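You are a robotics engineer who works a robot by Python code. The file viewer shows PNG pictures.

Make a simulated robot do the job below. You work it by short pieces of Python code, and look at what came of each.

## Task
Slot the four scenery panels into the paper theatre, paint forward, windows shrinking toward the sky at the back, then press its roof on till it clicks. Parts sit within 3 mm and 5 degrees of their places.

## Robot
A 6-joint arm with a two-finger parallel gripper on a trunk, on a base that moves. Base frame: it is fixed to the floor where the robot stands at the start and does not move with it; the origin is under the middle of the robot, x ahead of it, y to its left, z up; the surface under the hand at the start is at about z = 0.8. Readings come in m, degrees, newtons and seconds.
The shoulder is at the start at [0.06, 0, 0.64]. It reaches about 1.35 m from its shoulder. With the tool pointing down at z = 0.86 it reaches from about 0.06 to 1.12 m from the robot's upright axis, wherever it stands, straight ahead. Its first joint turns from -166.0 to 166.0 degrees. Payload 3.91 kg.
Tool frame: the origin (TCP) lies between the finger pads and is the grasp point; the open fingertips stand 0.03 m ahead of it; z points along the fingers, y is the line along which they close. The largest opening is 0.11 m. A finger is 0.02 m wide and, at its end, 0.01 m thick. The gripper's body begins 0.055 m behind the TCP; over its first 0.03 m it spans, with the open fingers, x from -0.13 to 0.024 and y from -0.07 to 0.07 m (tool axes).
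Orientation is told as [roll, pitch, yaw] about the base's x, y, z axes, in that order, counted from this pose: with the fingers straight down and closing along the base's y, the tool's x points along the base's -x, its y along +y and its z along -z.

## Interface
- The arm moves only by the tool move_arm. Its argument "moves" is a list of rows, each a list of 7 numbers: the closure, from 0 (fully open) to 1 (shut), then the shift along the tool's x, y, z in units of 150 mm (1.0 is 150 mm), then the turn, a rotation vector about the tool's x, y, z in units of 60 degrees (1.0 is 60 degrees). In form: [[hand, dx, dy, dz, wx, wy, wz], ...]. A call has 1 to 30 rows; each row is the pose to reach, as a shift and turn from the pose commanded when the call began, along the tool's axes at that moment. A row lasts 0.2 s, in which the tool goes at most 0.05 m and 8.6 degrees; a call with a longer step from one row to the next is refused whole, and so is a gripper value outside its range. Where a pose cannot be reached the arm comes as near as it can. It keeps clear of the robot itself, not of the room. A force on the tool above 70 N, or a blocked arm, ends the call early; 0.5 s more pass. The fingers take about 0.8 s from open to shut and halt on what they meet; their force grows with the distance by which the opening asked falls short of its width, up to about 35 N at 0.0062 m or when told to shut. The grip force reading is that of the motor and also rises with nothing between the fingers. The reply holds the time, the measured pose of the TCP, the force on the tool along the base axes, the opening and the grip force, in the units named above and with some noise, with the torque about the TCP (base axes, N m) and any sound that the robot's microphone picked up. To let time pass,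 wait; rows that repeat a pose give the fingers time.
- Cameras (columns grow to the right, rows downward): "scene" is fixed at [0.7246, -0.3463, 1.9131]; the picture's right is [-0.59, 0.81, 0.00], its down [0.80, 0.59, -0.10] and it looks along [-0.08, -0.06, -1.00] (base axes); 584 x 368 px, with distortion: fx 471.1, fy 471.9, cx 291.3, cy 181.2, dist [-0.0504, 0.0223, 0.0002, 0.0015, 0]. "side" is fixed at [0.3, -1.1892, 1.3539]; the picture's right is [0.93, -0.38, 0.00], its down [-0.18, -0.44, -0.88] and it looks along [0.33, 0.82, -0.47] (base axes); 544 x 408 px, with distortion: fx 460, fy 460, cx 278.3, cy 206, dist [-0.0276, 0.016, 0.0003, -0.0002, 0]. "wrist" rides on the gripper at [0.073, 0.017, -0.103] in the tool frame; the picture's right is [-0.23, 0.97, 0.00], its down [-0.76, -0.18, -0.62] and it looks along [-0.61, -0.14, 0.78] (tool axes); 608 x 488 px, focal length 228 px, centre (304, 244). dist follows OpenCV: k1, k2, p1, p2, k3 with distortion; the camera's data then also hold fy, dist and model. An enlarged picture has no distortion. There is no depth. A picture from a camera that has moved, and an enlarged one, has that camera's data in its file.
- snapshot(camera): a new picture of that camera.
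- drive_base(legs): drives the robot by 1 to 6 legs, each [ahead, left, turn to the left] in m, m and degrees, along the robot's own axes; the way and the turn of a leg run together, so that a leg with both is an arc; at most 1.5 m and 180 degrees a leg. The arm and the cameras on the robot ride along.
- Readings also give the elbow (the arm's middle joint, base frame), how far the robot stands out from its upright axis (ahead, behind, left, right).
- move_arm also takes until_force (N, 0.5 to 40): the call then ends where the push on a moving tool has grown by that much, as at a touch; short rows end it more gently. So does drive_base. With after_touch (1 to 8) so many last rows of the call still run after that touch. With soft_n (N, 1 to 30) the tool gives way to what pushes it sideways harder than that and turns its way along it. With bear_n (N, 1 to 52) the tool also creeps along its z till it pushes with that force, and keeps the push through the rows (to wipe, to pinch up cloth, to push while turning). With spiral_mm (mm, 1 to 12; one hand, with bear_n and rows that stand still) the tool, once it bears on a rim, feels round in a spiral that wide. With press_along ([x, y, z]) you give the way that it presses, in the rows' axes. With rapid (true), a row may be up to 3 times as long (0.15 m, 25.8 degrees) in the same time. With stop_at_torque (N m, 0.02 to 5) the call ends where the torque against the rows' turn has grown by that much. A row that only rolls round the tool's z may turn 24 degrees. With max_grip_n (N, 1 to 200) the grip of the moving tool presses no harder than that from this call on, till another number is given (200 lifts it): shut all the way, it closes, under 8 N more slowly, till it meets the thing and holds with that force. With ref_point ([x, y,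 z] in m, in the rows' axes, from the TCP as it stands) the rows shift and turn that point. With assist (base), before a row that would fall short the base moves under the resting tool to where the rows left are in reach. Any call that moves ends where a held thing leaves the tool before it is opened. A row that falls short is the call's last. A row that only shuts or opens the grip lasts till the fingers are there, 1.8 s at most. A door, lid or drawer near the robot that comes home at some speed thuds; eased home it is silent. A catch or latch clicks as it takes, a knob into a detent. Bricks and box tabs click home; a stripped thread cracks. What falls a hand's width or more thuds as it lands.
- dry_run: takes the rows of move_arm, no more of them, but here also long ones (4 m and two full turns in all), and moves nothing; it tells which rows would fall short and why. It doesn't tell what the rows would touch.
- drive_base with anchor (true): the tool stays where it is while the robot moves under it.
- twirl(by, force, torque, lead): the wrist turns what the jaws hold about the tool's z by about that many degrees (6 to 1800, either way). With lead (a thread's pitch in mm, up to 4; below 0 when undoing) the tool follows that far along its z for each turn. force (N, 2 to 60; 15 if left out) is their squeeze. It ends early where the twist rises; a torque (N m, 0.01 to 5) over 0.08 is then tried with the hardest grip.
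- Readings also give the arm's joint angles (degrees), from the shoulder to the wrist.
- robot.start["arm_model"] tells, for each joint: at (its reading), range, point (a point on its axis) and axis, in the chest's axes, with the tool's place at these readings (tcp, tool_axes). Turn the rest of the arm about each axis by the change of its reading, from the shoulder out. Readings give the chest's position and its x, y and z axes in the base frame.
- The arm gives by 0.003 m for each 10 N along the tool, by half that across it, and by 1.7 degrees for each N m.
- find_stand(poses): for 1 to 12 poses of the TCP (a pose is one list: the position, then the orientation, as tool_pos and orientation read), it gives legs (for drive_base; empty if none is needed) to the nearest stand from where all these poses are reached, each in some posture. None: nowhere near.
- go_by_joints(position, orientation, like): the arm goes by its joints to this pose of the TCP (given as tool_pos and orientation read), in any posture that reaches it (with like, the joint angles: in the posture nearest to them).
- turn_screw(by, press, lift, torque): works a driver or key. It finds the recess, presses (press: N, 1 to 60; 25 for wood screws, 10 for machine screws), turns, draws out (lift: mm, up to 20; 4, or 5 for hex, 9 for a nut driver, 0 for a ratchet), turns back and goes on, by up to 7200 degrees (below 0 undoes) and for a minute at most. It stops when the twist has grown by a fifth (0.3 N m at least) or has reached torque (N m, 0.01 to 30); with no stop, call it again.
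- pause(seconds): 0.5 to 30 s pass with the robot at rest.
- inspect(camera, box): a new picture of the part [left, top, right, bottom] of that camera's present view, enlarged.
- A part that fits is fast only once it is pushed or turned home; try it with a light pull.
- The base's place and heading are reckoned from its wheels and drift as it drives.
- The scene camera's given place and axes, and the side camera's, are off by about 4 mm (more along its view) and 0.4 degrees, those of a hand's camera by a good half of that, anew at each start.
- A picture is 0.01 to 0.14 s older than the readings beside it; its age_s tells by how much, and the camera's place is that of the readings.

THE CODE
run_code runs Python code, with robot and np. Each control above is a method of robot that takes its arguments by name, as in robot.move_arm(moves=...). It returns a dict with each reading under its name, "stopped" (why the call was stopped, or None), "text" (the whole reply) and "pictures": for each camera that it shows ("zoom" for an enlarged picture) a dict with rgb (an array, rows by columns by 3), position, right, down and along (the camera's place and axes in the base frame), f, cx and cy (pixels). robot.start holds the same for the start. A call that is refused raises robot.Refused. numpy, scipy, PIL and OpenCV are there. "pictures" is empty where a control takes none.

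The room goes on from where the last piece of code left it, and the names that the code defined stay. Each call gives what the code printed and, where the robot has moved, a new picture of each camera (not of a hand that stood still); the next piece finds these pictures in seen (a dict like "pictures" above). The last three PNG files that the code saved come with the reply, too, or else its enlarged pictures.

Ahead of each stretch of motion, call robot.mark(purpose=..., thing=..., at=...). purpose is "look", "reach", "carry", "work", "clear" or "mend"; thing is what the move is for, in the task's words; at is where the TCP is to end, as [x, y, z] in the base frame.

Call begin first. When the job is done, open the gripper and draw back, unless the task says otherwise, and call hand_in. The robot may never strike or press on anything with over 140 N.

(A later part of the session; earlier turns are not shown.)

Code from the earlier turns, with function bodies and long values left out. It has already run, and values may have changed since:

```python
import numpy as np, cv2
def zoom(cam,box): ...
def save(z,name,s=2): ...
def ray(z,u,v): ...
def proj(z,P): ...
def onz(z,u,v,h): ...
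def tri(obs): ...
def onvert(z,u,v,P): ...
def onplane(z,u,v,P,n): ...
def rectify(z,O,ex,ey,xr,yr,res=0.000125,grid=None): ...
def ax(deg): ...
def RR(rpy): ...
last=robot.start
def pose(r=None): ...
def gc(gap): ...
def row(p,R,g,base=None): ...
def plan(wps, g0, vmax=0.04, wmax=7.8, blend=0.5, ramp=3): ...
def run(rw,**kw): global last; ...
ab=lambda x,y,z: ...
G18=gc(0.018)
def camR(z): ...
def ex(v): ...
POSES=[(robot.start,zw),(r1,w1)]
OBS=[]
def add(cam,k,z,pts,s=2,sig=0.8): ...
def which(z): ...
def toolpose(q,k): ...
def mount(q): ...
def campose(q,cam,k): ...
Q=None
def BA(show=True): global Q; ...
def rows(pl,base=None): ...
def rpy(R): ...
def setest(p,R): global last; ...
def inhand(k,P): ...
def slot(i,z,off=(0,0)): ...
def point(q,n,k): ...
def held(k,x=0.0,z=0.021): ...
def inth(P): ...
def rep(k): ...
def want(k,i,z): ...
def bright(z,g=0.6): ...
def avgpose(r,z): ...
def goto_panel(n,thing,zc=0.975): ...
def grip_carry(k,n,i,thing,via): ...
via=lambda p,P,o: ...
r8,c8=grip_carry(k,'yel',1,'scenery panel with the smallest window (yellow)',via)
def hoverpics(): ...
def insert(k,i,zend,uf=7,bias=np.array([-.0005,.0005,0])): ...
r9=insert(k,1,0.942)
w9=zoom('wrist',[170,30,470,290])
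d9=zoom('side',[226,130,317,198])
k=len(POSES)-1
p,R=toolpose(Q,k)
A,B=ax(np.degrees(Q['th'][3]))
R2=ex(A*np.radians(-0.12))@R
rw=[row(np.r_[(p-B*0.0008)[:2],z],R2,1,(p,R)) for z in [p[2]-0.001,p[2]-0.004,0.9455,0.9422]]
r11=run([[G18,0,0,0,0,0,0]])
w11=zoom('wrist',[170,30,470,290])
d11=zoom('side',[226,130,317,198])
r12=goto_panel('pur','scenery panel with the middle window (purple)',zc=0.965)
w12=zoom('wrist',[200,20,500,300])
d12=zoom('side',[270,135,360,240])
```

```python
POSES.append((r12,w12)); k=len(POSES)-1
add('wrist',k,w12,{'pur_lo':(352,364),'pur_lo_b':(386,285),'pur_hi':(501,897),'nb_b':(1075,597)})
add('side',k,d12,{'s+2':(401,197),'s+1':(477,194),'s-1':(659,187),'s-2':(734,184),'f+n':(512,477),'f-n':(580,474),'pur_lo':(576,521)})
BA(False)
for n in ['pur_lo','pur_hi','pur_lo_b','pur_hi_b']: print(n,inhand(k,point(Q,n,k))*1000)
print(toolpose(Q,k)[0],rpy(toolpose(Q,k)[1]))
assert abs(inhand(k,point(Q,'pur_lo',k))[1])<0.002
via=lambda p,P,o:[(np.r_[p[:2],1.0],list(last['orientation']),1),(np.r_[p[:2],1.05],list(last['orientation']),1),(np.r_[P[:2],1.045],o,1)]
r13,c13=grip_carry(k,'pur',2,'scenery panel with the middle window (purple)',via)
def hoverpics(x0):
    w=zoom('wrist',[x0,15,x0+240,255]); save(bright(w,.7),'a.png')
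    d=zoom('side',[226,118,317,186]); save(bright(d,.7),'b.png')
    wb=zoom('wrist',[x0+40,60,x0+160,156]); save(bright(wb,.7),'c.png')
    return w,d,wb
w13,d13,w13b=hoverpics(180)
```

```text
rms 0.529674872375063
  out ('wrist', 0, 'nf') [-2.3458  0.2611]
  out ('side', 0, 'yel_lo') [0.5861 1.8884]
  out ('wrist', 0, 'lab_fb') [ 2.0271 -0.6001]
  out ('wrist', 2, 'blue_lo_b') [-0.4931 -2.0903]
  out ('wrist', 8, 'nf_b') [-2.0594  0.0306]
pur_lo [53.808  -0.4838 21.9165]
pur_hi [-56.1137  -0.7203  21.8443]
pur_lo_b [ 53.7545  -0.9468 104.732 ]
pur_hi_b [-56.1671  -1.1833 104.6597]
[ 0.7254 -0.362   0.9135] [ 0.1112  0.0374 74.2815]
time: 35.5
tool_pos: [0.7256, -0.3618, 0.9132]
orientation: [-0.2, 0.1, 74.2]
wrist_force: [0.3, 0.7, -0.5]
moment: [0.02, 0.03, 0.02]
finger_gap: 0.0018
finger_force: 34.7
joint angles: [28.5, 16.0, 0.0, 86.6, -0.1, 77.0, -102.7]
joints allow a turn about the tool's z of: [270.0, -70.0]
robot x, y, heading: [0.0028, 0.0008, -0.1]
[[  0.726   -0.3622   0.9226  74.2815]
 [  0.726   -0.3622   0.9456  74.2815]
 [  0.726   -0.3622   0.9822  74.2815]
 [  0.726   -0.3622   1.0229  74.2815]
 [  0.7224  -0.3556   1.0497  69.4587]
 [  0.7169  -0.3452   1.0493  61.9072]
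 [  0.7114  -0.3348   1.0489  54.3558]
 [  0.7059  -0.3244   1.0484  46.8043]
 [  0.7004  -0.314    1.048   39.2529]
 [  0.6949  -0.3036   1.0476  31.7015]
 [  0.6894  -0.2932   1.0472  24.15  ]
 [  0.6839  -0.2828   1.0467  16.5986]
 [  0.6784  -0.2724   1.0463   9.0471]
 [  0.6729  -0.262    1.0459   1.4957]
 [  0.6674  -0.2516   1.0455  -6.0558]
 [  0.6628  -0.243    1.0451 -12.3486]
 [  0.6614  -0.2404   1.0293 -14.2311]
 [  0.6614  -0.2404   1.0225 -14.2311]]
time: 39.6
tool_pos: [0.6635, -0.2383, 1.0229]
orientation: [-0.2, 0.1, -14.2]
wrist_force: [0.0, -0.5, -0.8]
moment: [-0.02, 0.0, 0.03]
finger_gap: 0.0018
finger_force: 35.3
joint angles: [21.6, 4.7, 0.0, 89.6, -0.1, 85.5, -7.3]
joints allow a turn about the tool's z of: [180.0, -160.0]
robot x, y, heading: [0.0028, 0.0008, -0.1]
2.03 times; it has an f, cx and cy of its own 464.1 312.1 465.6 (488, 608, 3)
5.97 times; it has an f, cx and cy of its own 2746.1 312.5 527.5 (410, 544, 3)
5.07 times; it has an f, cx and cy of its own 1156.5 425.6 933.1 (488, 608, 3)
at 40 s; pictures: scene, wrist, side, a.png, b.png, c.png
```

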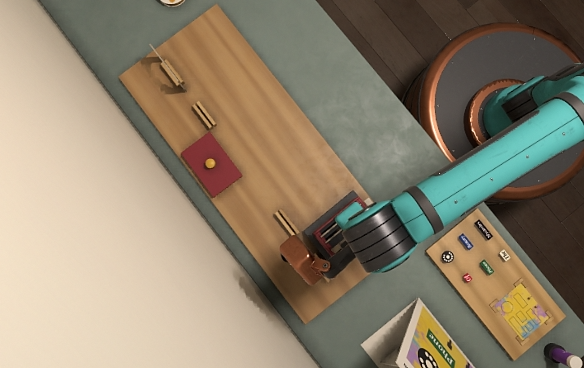

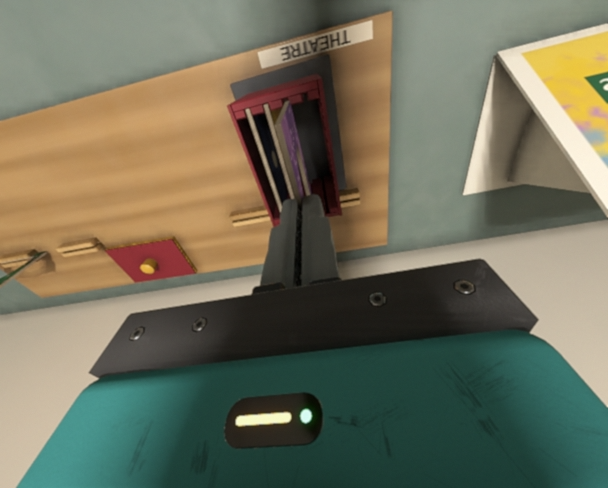

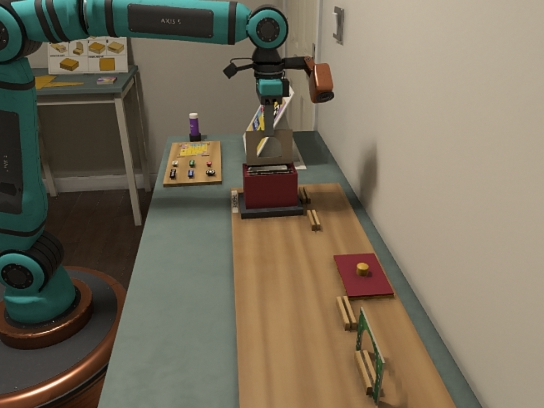

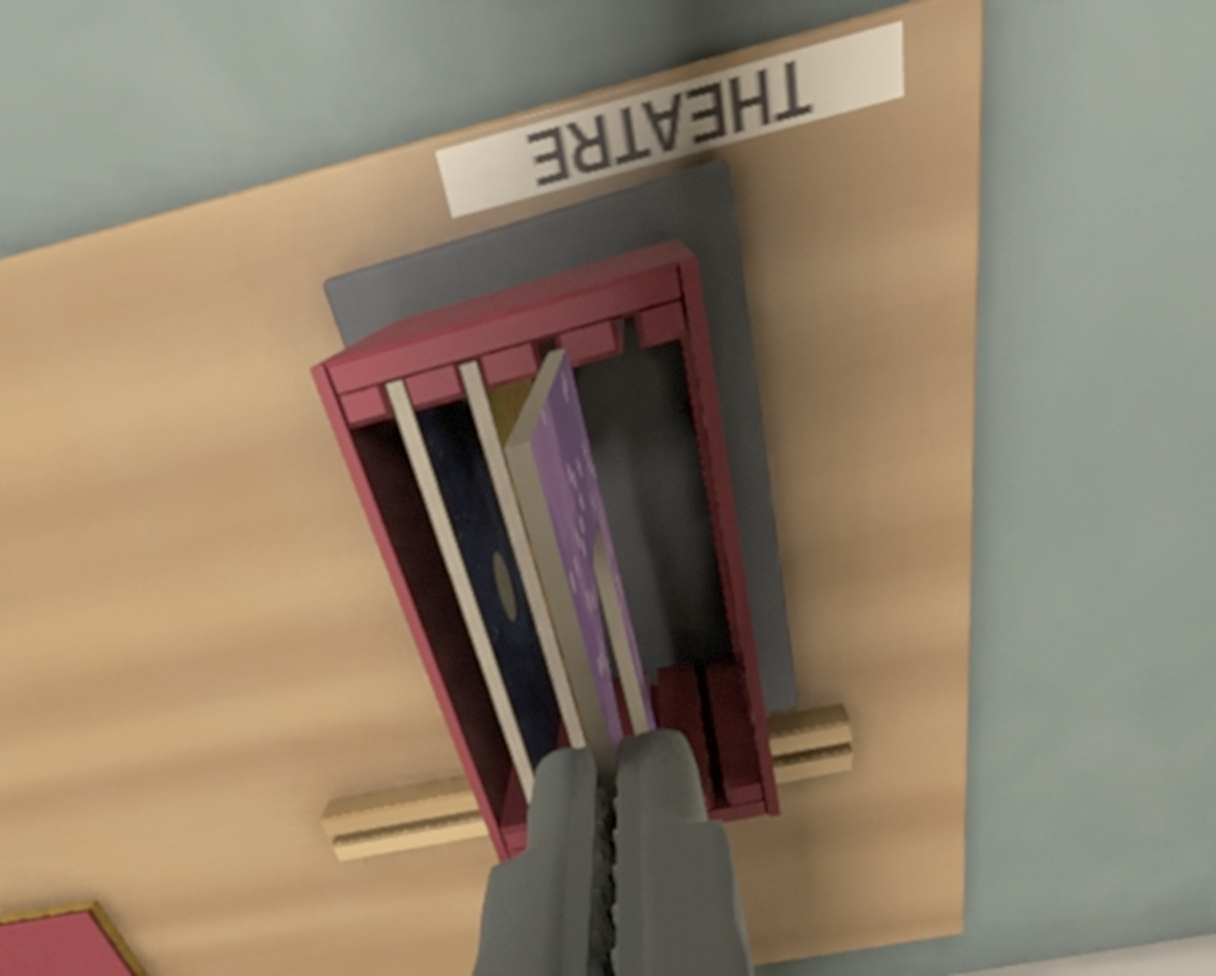

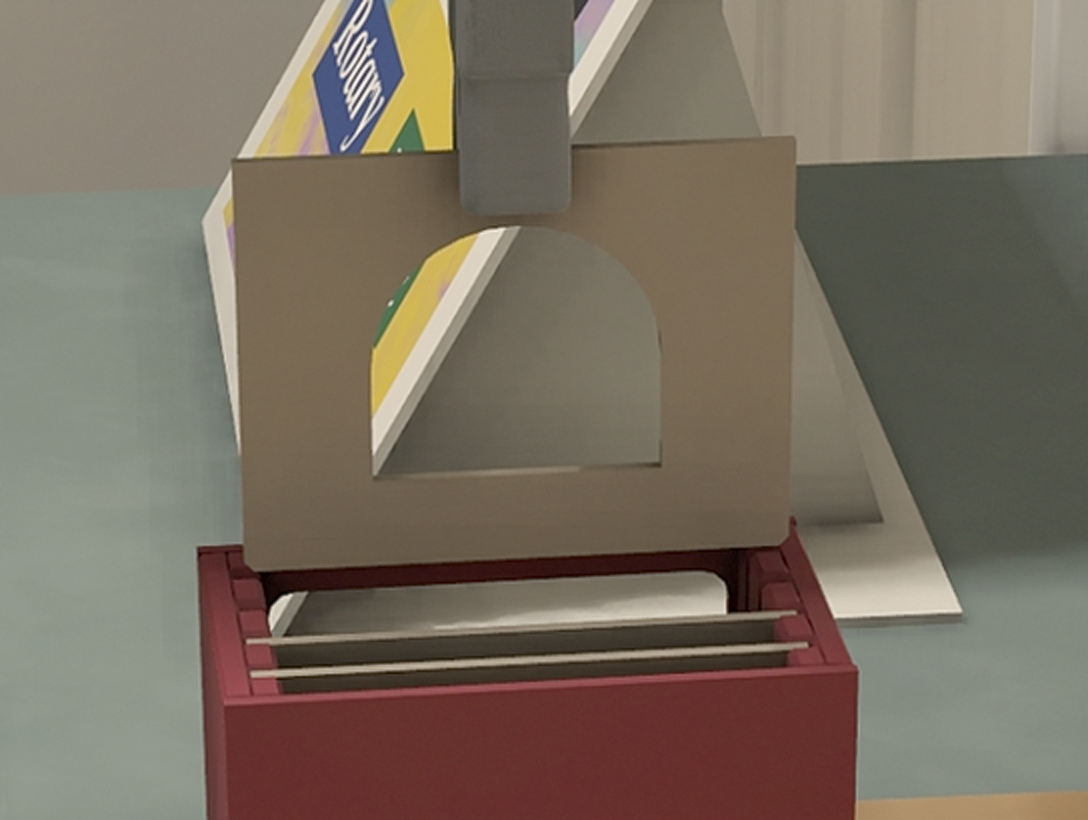

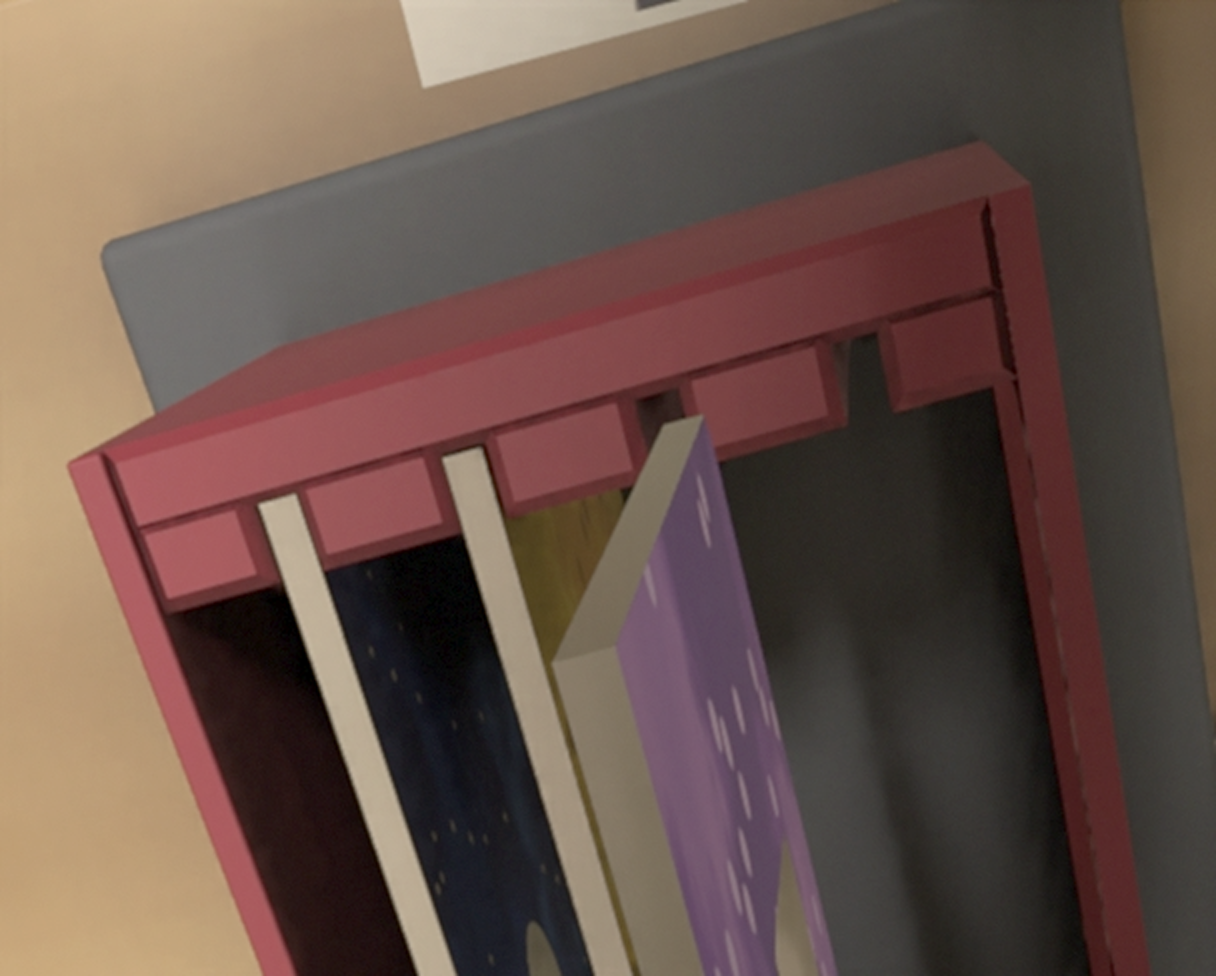

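```python
POSES.append((r13,w13)); k=len(POSES)-1; held(k,c13[0],c13[2])
add('wrist',k,w13,{'nb':(310,370),'ff':(779,813),'bd_ff':(963,933),'lab_nb':(435,151),'lab_fb':(452,218),'lab_ff':(904,95),'lab_nf':(903,20)})
add('wrist',k,w13b,{'nb':(67,464),'nf':(1030,185),'nb_b':(280,346),'nf_b':(982,140),'h_tnm':(584,654),'h_bnm':(684,419)},sig=1.3)
add('side',k,d13,{'h_tnk':(233,163),'h_tfk':(797,139),'h_bnk':(245,562),'h_bfk':(789,537),'nb':(225,705),'fb':(858,670),'nf':(197,547)})
BA(False); rep(k); print(Q['h%d'%k], want(k,2,.942)[0], rpy(want(k,2,.942)[1]))
```

```text
rms 0.5238369152802883
  out ('wrist', 0, 'nf') [-2.3219  0.2862]
  out ('side', 0, 'yel_lo') [0.5853 1.8877]
  out ('wrist', 0, 'lab_fb') [ 1.999  -0.5483]
  out ('wrist', 2, 'blue_lo_b') [-0.4999 -2.1413]
  out ('wrist', 8, 'nf_b') [-2.038   0.0221]
h_tnm [-54.05  10.74  91.89]
h_tfm [55.87 10.69 91.67]
h_bnm [-54.22  10.49   8.92]
h_bfm [55.71 10.44  8.71]
tool [ 0.6631 -0.238   1.0232] [ -0.1661   0.0724 -14.2319]
[-0.001   0.      0.0208  0.0001  0.0007  0.0004] [ 0.6615 -0.2405  0.942 ] [  0.0054  -0.0406 -14.2049]
at 40 s; pictures: none, as the robot has not moved
```

```python
def insert(k,i,zend,uf=9,bias=np.array([-.0004,.0004,0]),droll=0):
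    base=toolpose(Q,k); z0=base[0][2]; A,B=ax(np.degrees(Q['th'][3]))
    zs=[z0-.001,z0-.0025,z0-.0045,z0-.007,z0-.010,z0-.014]; zs+=list(np.linspace(zs[-1],zend,int(np.ceil((zs[-1]-zend)/.0049))+1)[1:])
    print('target',want(k,i,zend)[0],rpy(want(k,i,zend)[1]))
    return run([row(want(k,i,z)[0]+bias,ex(A*np.radians(droll))@want(k,i,z)[1],1,base) for z in zs],until_force=uf)
r14=insert(k,2,0.942,droll=-0.13)
w14=zoom('wrist',[140,30,440,290]); save(bright(w14,.7),'a.png')
d14=zoom('side',[226,130,317,198]); save(bright(d14,.7),'b.png')
```

```text
target [ 0.6615 -0.2405  0.942 ] [  0.0054  -0.0406 -14.2049]
time: 44.1
tool_pos: [0.6605, -0.2401, 0.9432]
orientation: [-0.1, -0.2, -14.2]
wrist_force: [1.0, -0.4, 0.6]
moment: [-0.03, -0.04, 0.01]
finger_gap: 0.0018
finger_force: 34.3
joint angles: [21.8, 5.1, 0.0, 97.7, -0.1, 77.0, -7.6]
joints allow a turn about the tool's z of: [180.0, -160.0]
robot x, y, heading: [0.0028, 0.0008, -0.1]
1.88 times; it has an f, cx and cy of its own 428.4 330.3 401.7 (488, 608, 3)
5.97 times; it has an f, cx and cy of its own 2746.1 312.5 455.8 (410, 544, 3)
at 44 s; pictures: scene, wrist, side, a.png, b.png
```

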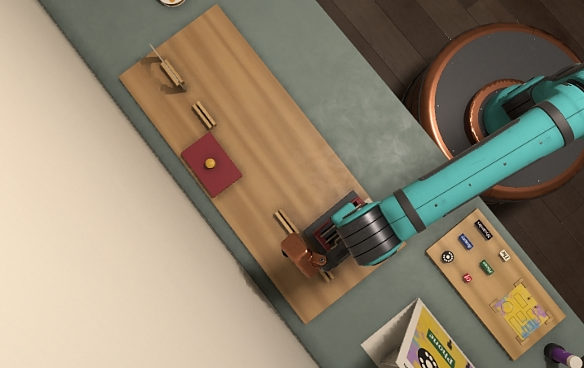

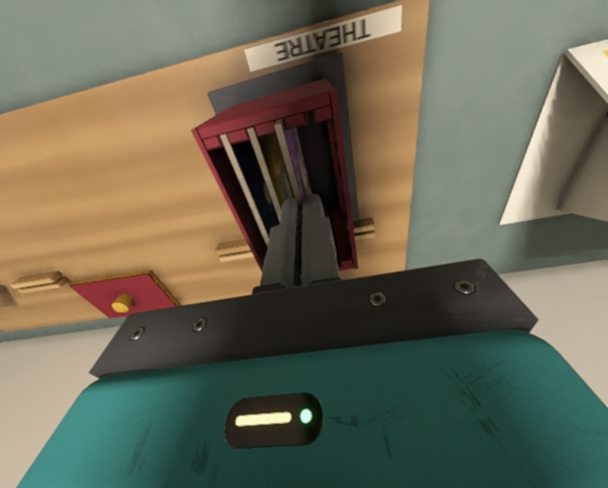

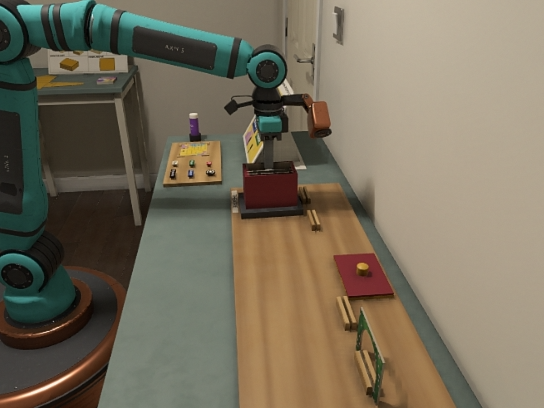

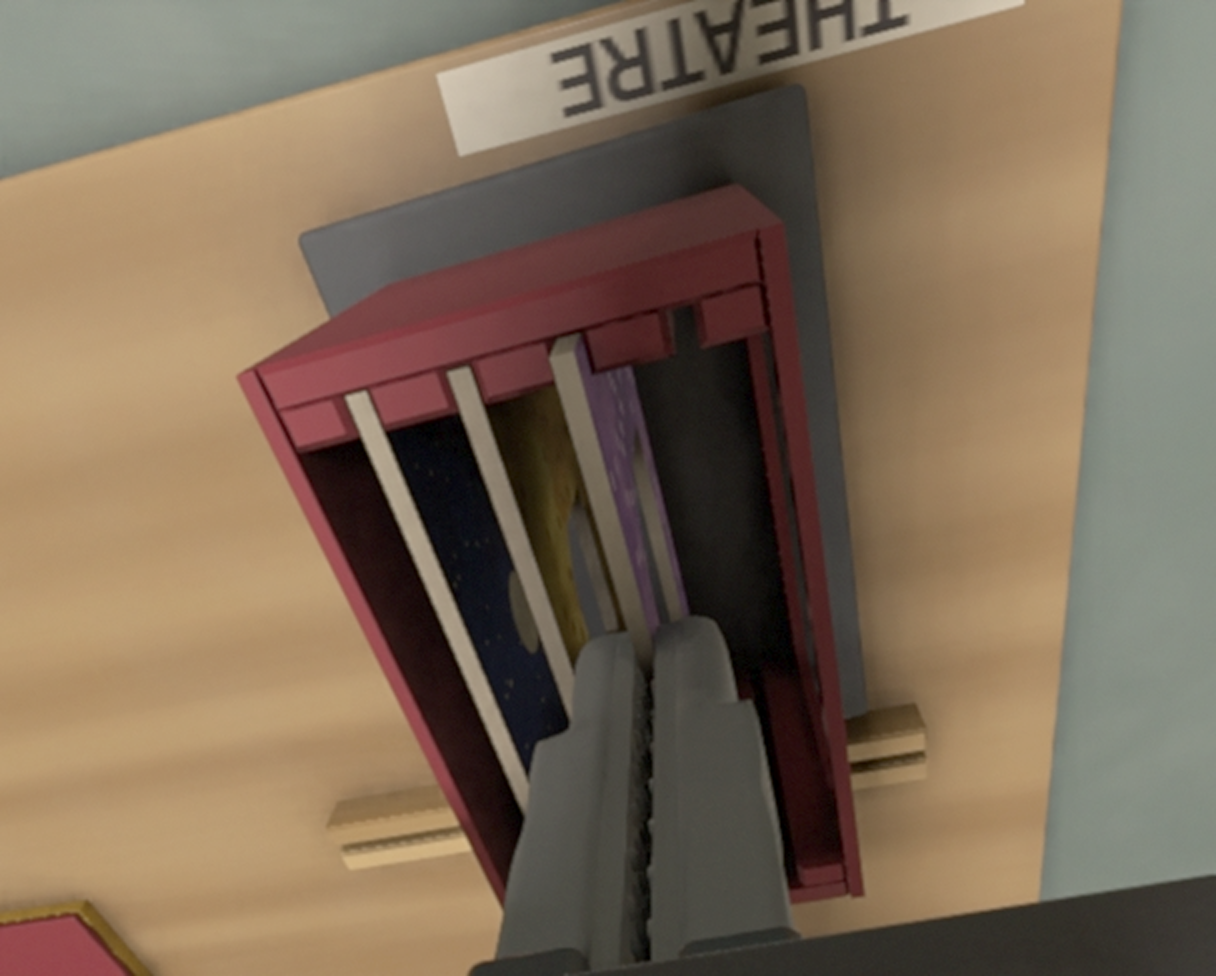

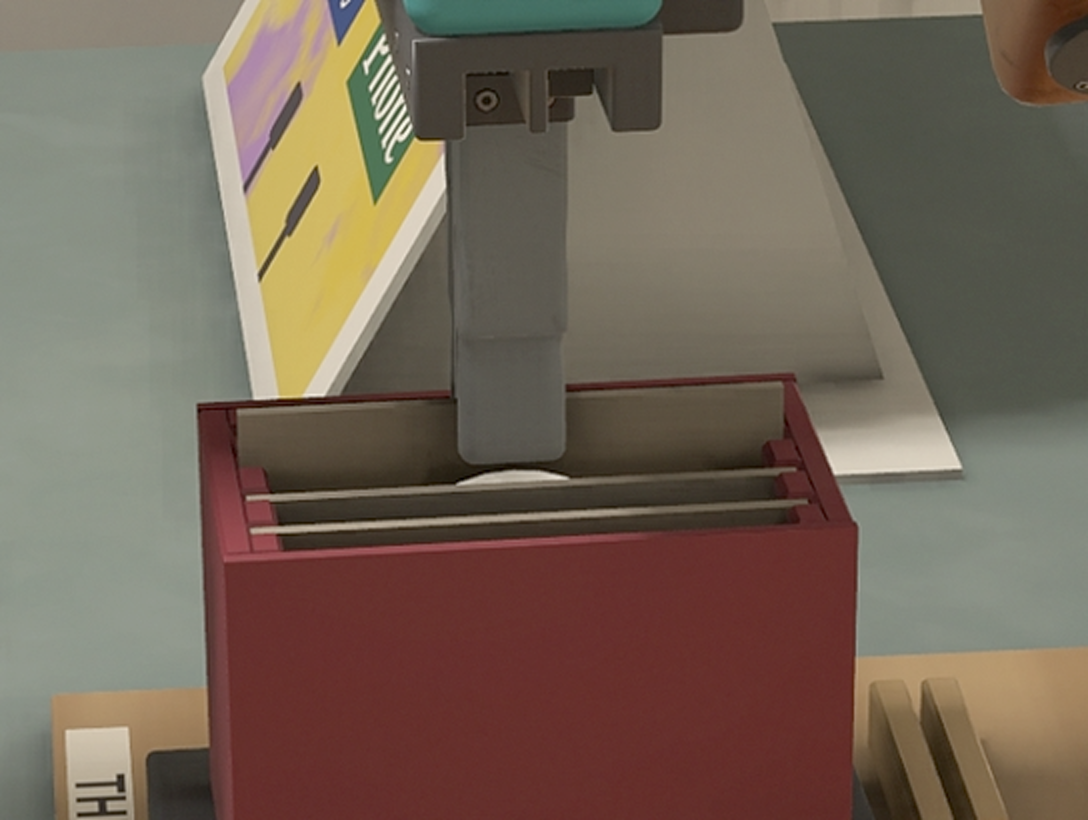

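```python
robot.mark(purpose='clear',thing='scenery panel with the middle window (purple)',at=[0.661,-0.240,0.943])
r15=run([[G18,0,0,0,0,0,0]])
w15=zoom('wrist',[140,30,440,290])
setest(*avgpose(r15,w15))
r16=goto_panel('grn','scenery panel with the largest window (green)',zc=0.968)
w16=zoom('wrist',[130,50,430,310]); save(w16,'a.png')
d16=zoom('side',[320,240,430,365]); save(d16,'b.png')
z=zoom('side',[232,153,323,221]); save(bright(z,.7),'c.png')
```

```text
time: 44.6
tool_pos: [0.6599, -0.2406, 0.9426]
orientation: [-0.1, -0.1, -14.2]
wrist_force: [0.5, 0.7, -0.9]
mean force: [0.29, 0.03, 0.17]
moment: [-0.02, -0.03, 0.01]
finger_gap: 0.0179
finger_force: 0.1
joint angles: [21.9, 5.1, 0.0, 97.7, 0.0, 77.0, -7.6]
joints allow a turn about the tool's z of: [180.0, -160.0]
robot x, y, heading: [0.0028, 0.0008, -0.1]
1.88 times; it has an f, cx and cy of its own 428.4 330.3 401.7 (488, 608, 3)
target [ 0.6035 -0.7946  0.9127] [0, 0, np.float64(74.18718070616012)] 17
[[ 0.6148 -0.6847  0.97   56.6545]
 [ 0.6103 -0.7289  0.9692 63.7062]
 [ 0.6058 -0.7731  0.968  70.7543]
 [ 0.6036 -0.7946  0.9424 74.1808]
 [ 0.6035 -0.7946  0.9202 74.1872]
 [ 0.6035 -0.7946  0.9127 74.1872]]
time: 48.6
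tool_pos: [0.6009, -0.7944, 0.9138]
orientation: [-0.2, 0.2, 73.9]
wrist_force: [0.2, -0.9, -0.1]
moment: [0.02, 0.0, -0.01]
finger_gap: 0.0179
finger_force: 0.0
joint angles: [55.8, 38.8, 0.0, 50.5, 0.0, 90.1, -129.7]
joints allow a turn about the tool's z of: [300.0, -40.0]
robot x, y, heading: [0.0028, 0.0008, -0.1]
1.88 times; it has an f, cx and cy of its own 428.4 349.0 364.1 (488, 608, 3)
3.26 times; it has an f, cx and cy of its own 1497.6 -44.3 -110.8 (410, 544, 3)
5.97 times; it has an f, cx and cy of its own 2746.1 276.6 318.1 (410, 544, 3)
at 49 s; pictures: scene, wrist, side, a.png, b.png, c.png
```

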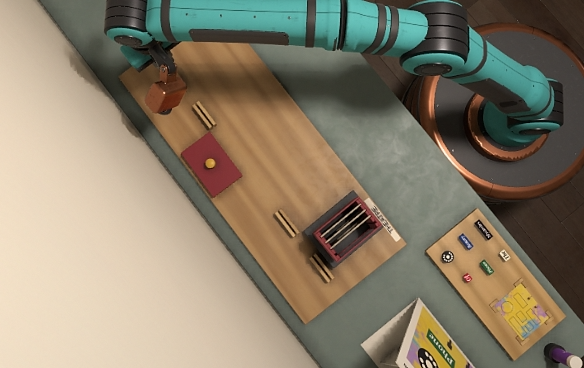

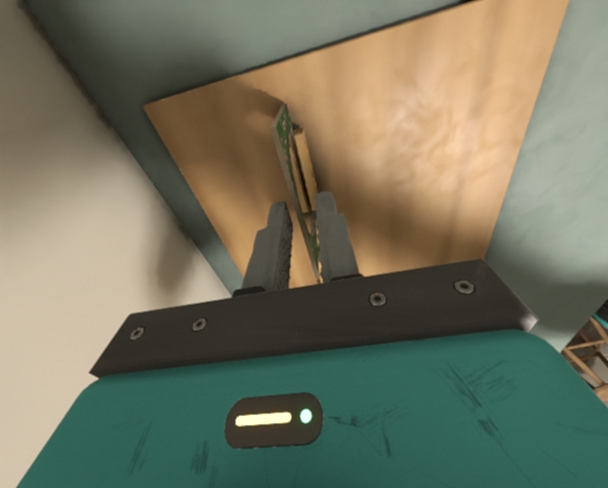

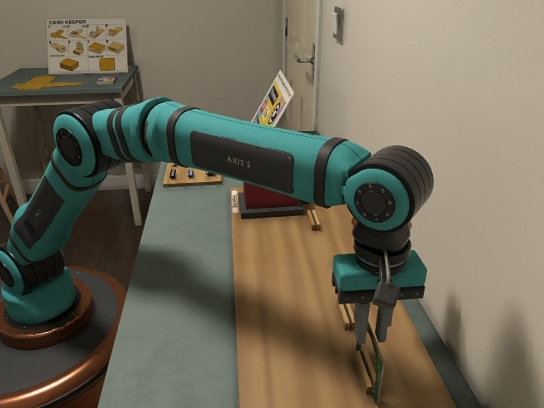

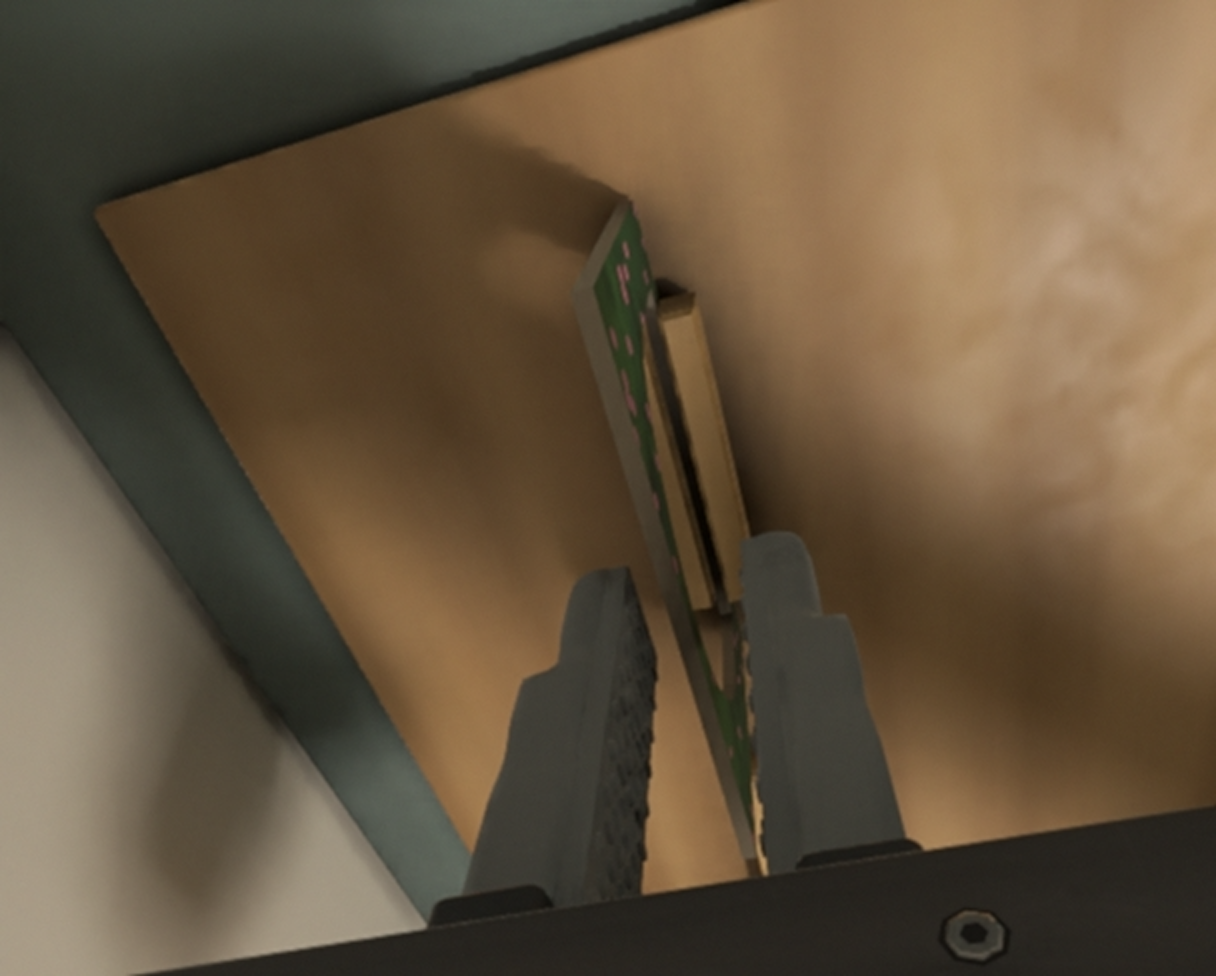

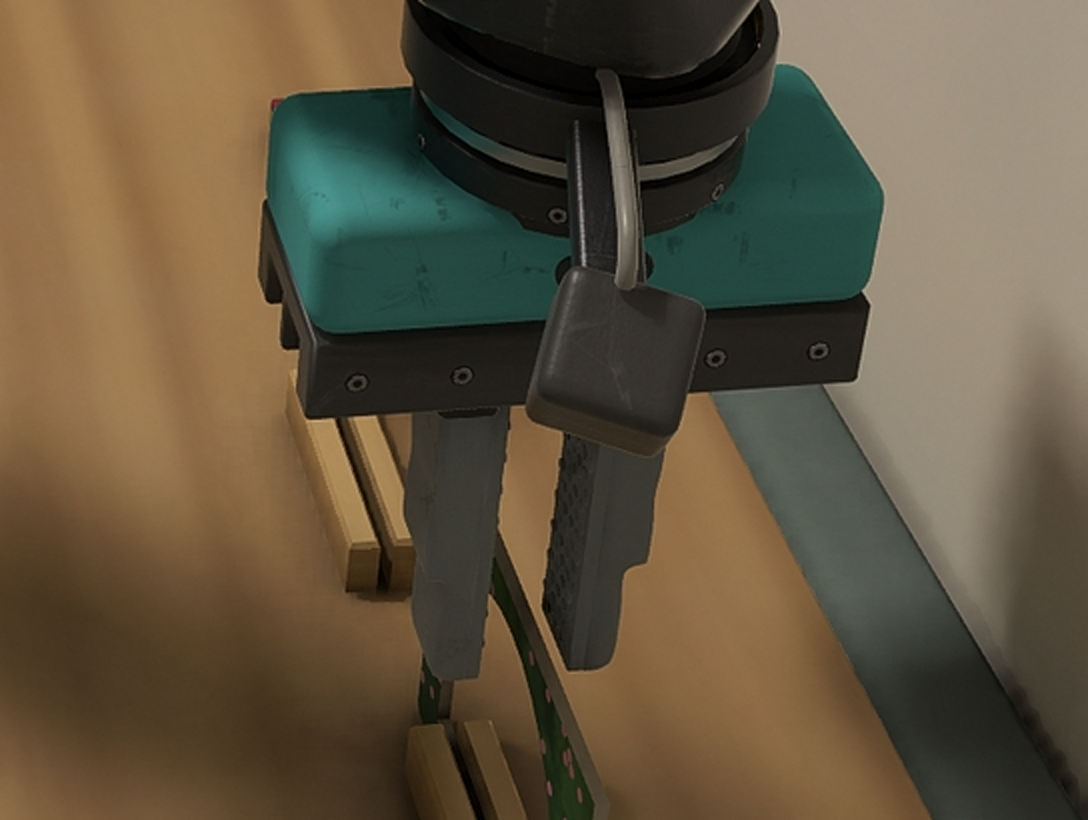

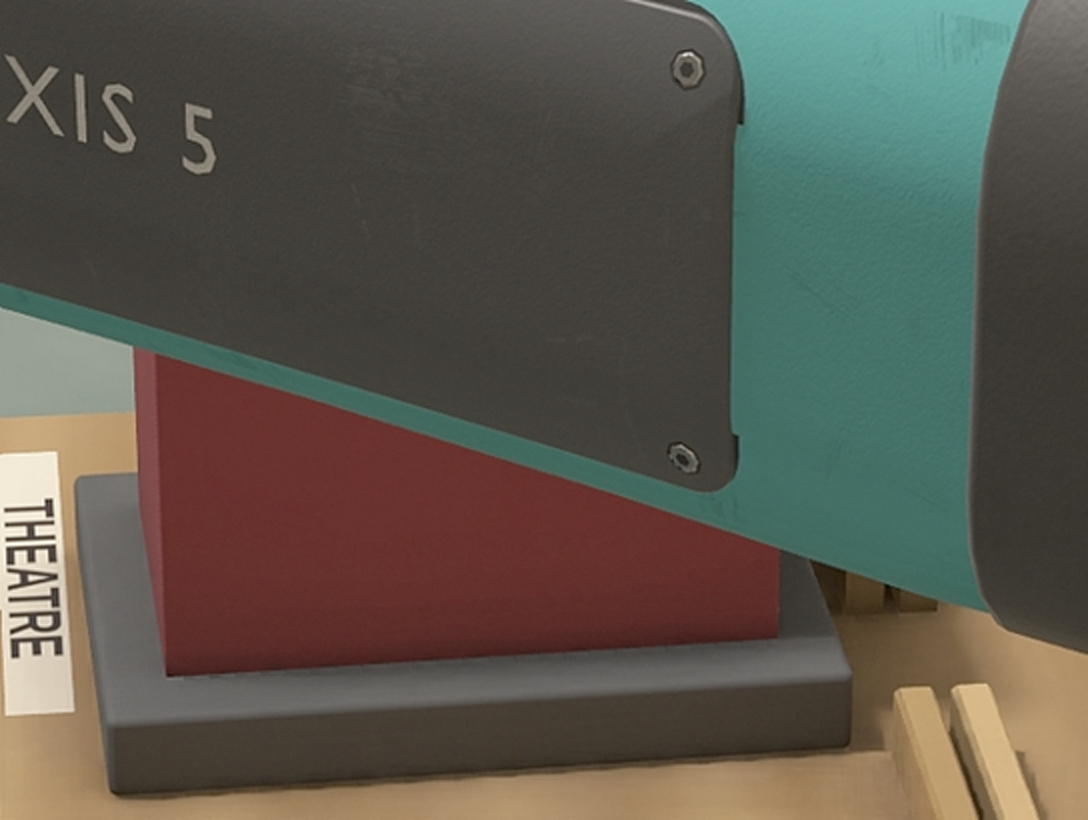

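```python
POSES.append((r16,w16)); k=len(POSES)-1
add('wrist',k,w16,{'grn_lo':(583,288),'grn_lo_b':(624,201),'grn_hi':(750,858)})
add('side',k,d16,{'s+2':(357,383),'s+1':(461,375),'s-1':(715,358),'s-2':(819,351),'f+n':(477,677),'f-n':(567,670),'grn_lo':(602,811)})
BA(False)
for n in ['grn_lo','grn_hi','grn_lo_b','grn_hi_b']: print(n,inhand(k,point(Q,n,k))*1000)
print(toolpose(Q,k)[0],rpy(toolpose(Q,k)[1]))
assert abs(inhand(k,point(Q,'grn_lo',k))[1])<0.003
slot0=slot
slot=lambda i,z,off=(0,0):(slot0(i,z,off)[0]+[-.0012,-.0015,0],slot0(i,z,off)[1])
via=lambda p,P,o:[(np.r_[p[:2],0.975],list(last['orientation']),1),(np.r_[p[:2]*0.33+P[:2]*0.67,1.04],[0,0,15],1),(np.r_[P[:2],1.048],o,1)]
r17,c17=grip_carry(k,'grn',3,'scenery panel with the largest window (green)',via)
w17,d17,w17b=hoverpics(160)
```

```text
rms 0.5532851684805539
  out ('wrist', 0, 'nf') [-2.3466  0.2983]
  out ('side', 0, 'yel_lo') [0.5946 1.9593]
  out ('wrist', 0, 'lab_fb') [ 1.9972 -0.5422]
  out ('wrist', 2, 'blue_lo_b') [-0.494 -2.153]
  out ('wrist', 8, 'nf_b') [-2.0296  0.0331]
  out ('side', 11, 'grn_lo') [-0.3477 -4.228 ]
grn_lo [53.3002 -2.5387 21.8368]
grn_hi [-56.602   -2.1184  21.5517]
grn_lo_b [ 53.0841  -2.8065 104.7586]
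grn_hi_b [-56.8181  -2.3863 104.4735]
[ 0.6007 -0.7953  0.9132] [-0.1567  0.148  73.9228]
time: 49.4
tool_pos: [0.6038, -0.7947, 0.9125]
orientation: [0.1, 0.1, 74.0]
wrist_force: [-1.4, -0.1, 1.1]
moment: [-0.03, 0.05, 0.02]
finger_gap: 0.0024
finger_force: 35.1
joint angles: [55.6, 39.2, 0.0, 49.9, -0.1, 90.6, -129.6]
joints allow a turn about the tool's z of: [300.0, -40.0]
robot x, y, heading: [0.0028, 0.0008, -0.1]
[[  0.6029  -0.7959   0.9224  73.9228]
 [  0.6029  -0.7959   0.9452  73.9197]
 [  0.6047  -0.7798   0.9755  71.4259]
 [  0.6088  -0.741    0.9844  65.435 ]
 [  0.613   -0.7016   0.9911  59.351 ]
 [  0.6172  -0.6621   0.9978  53.267 ]
 [  0.6214  -0.6227   1.0045  47.1831]
 [  0.6256  -0.5833   1.0112  41.0991]
 [  0.6298  -0.5439   1.0179  35.0151]
 [  0.634   -0.5045   1.0246  28.931 ]
 [  0.6382  -0.465    1.0307  22.8269]
 [  0.6424  -0.4253   1.0358  16.6903]
 [  0.6467  -0.3856   1.0398  10.5255]
 [  0.6509  -0.3457   1.0427   4.3368]
 [  0.6552  -0.3058   1.0446  -1.8702]
 [  0.6594  -0.2658   1.0463  -8.0808]
 [  0.663   -0.2327   1.0467 -13.2428]
 [  0.6636  -0.2263   1.0292 -14.236 ]
 [  0.6636  -0.2263   1.0225 -14.236 ]]
time: 53.7
tool_pos: [0.6634, -0.2241, 1.0224]
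orientation: [0.5, 0.1, -14.1]
wrist_force: [0.5, -0.5, 0.1]
moment: [-0.01, -0.04, -0.02]
finger_gap: 0.0023
finger_force: 34.7
joint angles: [20.6, 4.3, 0.0, 90.2, 0.4, 85.5, -6.6]
joints allow a turn about the tool's z of: [170.0, -160.0]
robot x, y, heading: [0.0028, 0.0008, -0.1]
2.03 times; it has an f, cx and cy of its own 464.1 352.8 465.6 (488, 608, 3)
5.97 times; it has an f, cx and cy of its own 2746.1 312.5 527.5 (410, 544, 3)
5.07 times; it has an f, cx and cy of its own 1156.5 526.9 933.1 (488, 608, 3)
at 54 s; pictures: scene, wrist, side, a.png, b.png, c.png
```

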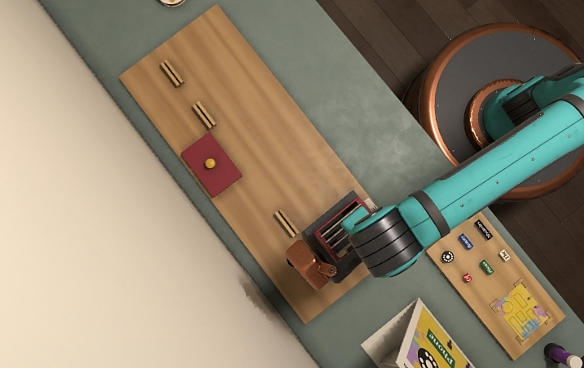

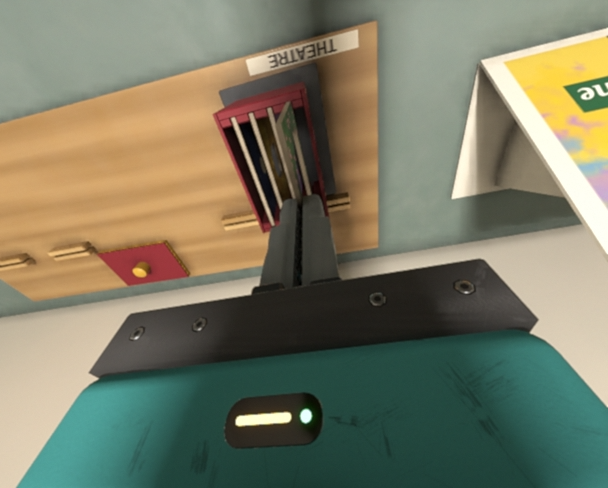

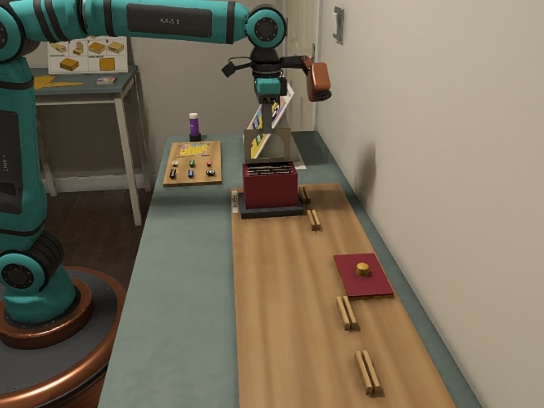

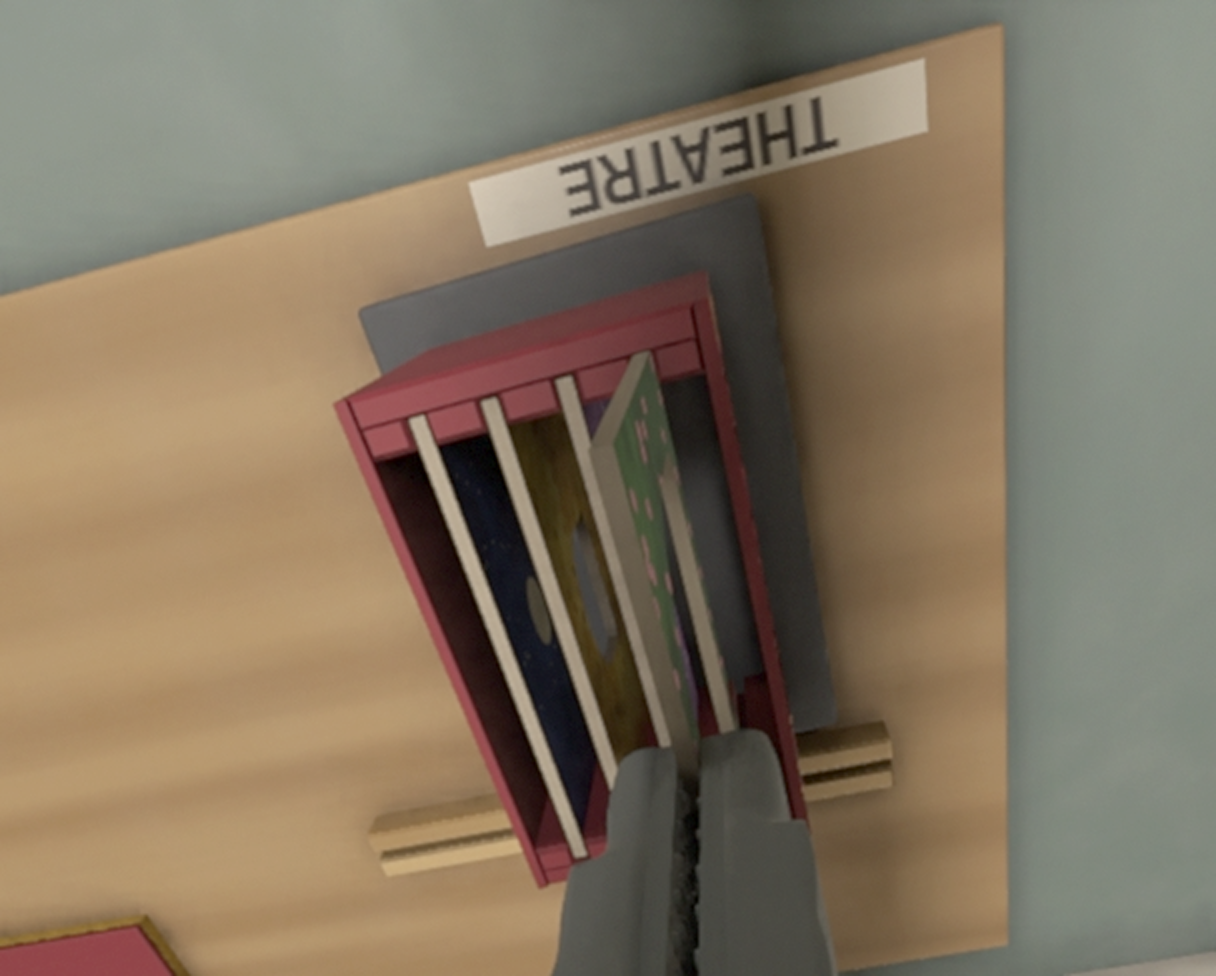

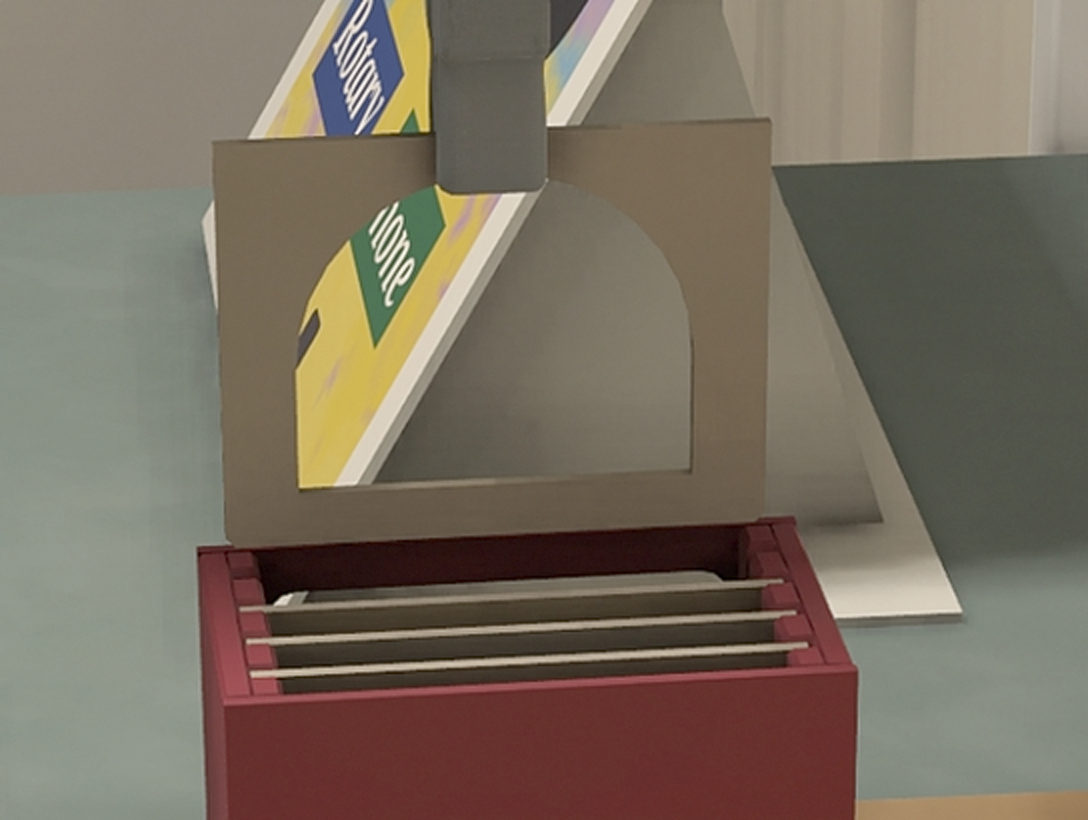

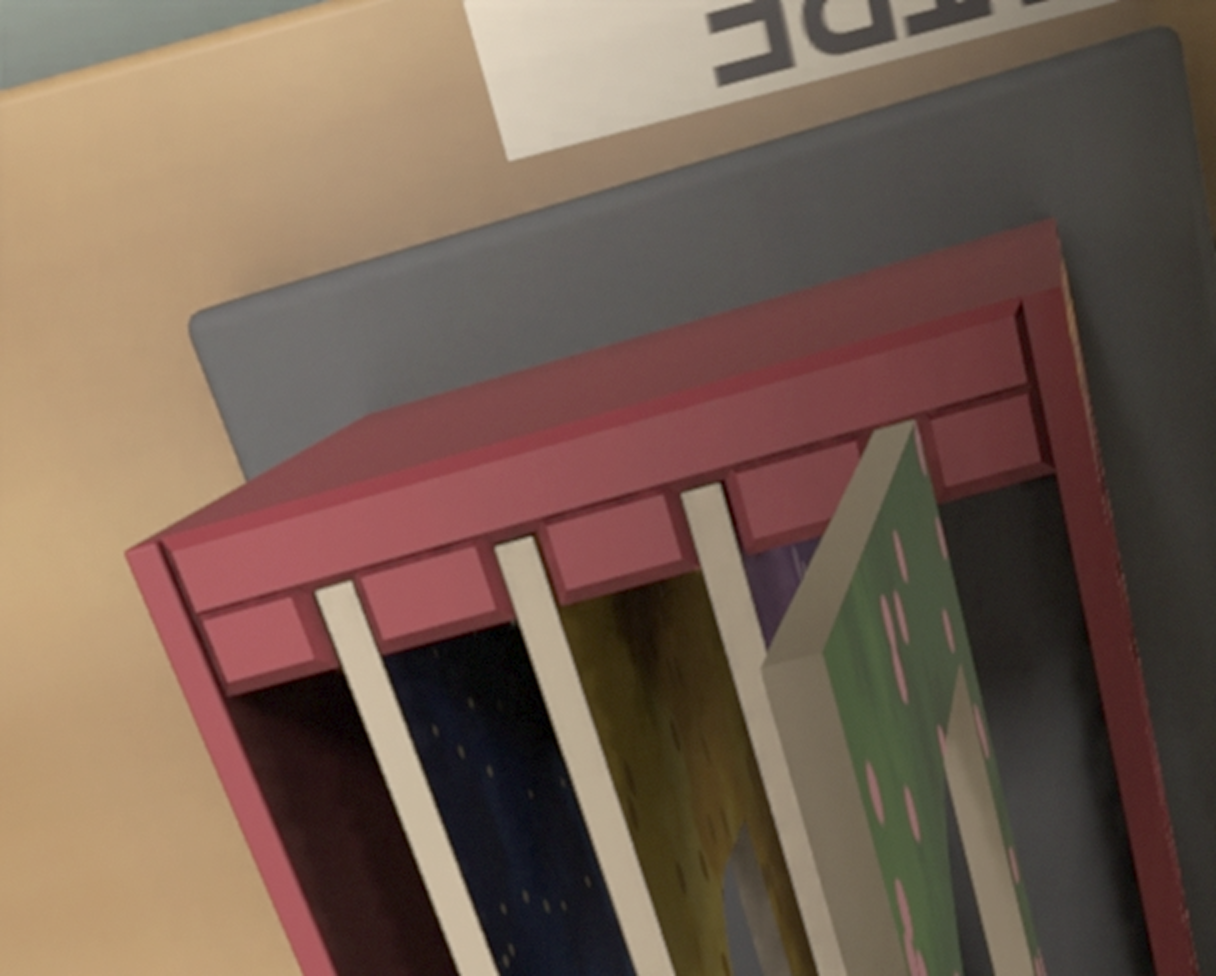

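```python
OBS[:]=[o for o in OBS if o[:3]!=('side',11,'grn_lo')]
POSES.append((r17,w17)); k=len(POSES)-1; held(k,c17[0],c17[2])
add('wrist',k,w17,{'nb':(333,406),'fb':(539,888),'bd_ff':(1007,945),'lab_nb':(469,183),'lab_fb':(487,247),'lab_ff':(928,131),'lab_nf':(924,58)})
add('wrist',k,w17b,{'nb':(124,553),'nf':(1061,286),'nb_b':(366,416),'nf_b':(1054,218),'h_tnm':(793,660),'h_bnm':(895,425)},sig=1.3)
add('side',k,d17,{'h_tnk':(214,145),'h_tfk':(771,122),'h_bnk':(226,537),'h_bfk':(763,514),'nb':(225,705),'fb':(858,670),'nf':(197,547)})
BA(False); rep(k); print(Q['h%d'%k], want(k,3,.942)[0], rpy(want(k,3,.942)[1]))
```

```text
rms 0.5145338590291257
  out ('wrist', 0, 'nf') [-2.3153  0.2933]
  out ('side', 0, 'yel_lo') [0.5979 1.8537]
  out ('wrist', 0, 'lab_fb') [ 2.0406 -0.544 ]
  out ('wrist', 2, 'blue_lo_b') [-0.4823 -2.1365]
  out ('wrist', 8, 'nf_b') [-2.0114  0.0061]
h_tnm [-56.73  23.95  91.2 ]
h_tfm [53.14 24.1  90.92]
h_bnm [-56.94  24.73   8.24]
h_bfm [52.93 24.88  7.97]
tool [ 0.6634 -0.2246  1.0229] [  0.3845   0.1308 -14.0811]
[-0.0014  0.0001  0.0213 -0.0027  0.0002  0.0013] [ 0.6651 -0.2249  0.942 ] [ -0.1543  -0.012  -14.1604]
at 54 s; pictures: none, as the robot has not moved
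```

```python
r18=insert(k,3,0.9422,bias=np.array([-.0003,.0003,0]),droll=0.12)
w18=zoom('wrist',[110,30,410,300]); save(bright(w18,.7),'a.png')
d18=zoom('side',[226,130,317,198]); save(bright(d18,.7),'b.png')
```

```text
target [ 0.6651 -0.2249  0.9422] [ -0.1543  -0.012  -14.1604]
time: 58.2
tool_pos: [0.6661, -0.2252, 0.9442]
orientation: [-0.4, -0.1, -14.1]
wrist_force: [0.8, 1.0, 1.7]
moment: [0.06, -0.01, 0.0]
finger_gap: 0.0024
finger_force: 34.7
joint angles: [20.4, 4.9, 0.0, 97.8, -0.4, 76.8, -6.2]
joints allow a turn about the tool's z of: [170.0, -160.0]
robot x, y, heading: [0.0028, 0.0008, -0.1]
1.81 times; it has an f, cx and cy of its own 412.6 383.5 386.8 (488, 608, 3)
5.97 times; it has an f, cx and cy of its own 2746.1 312.5 455.8 (410, 544, 3)
at 58 s; pictures: scene, wrist, side, a.png, b.png
```

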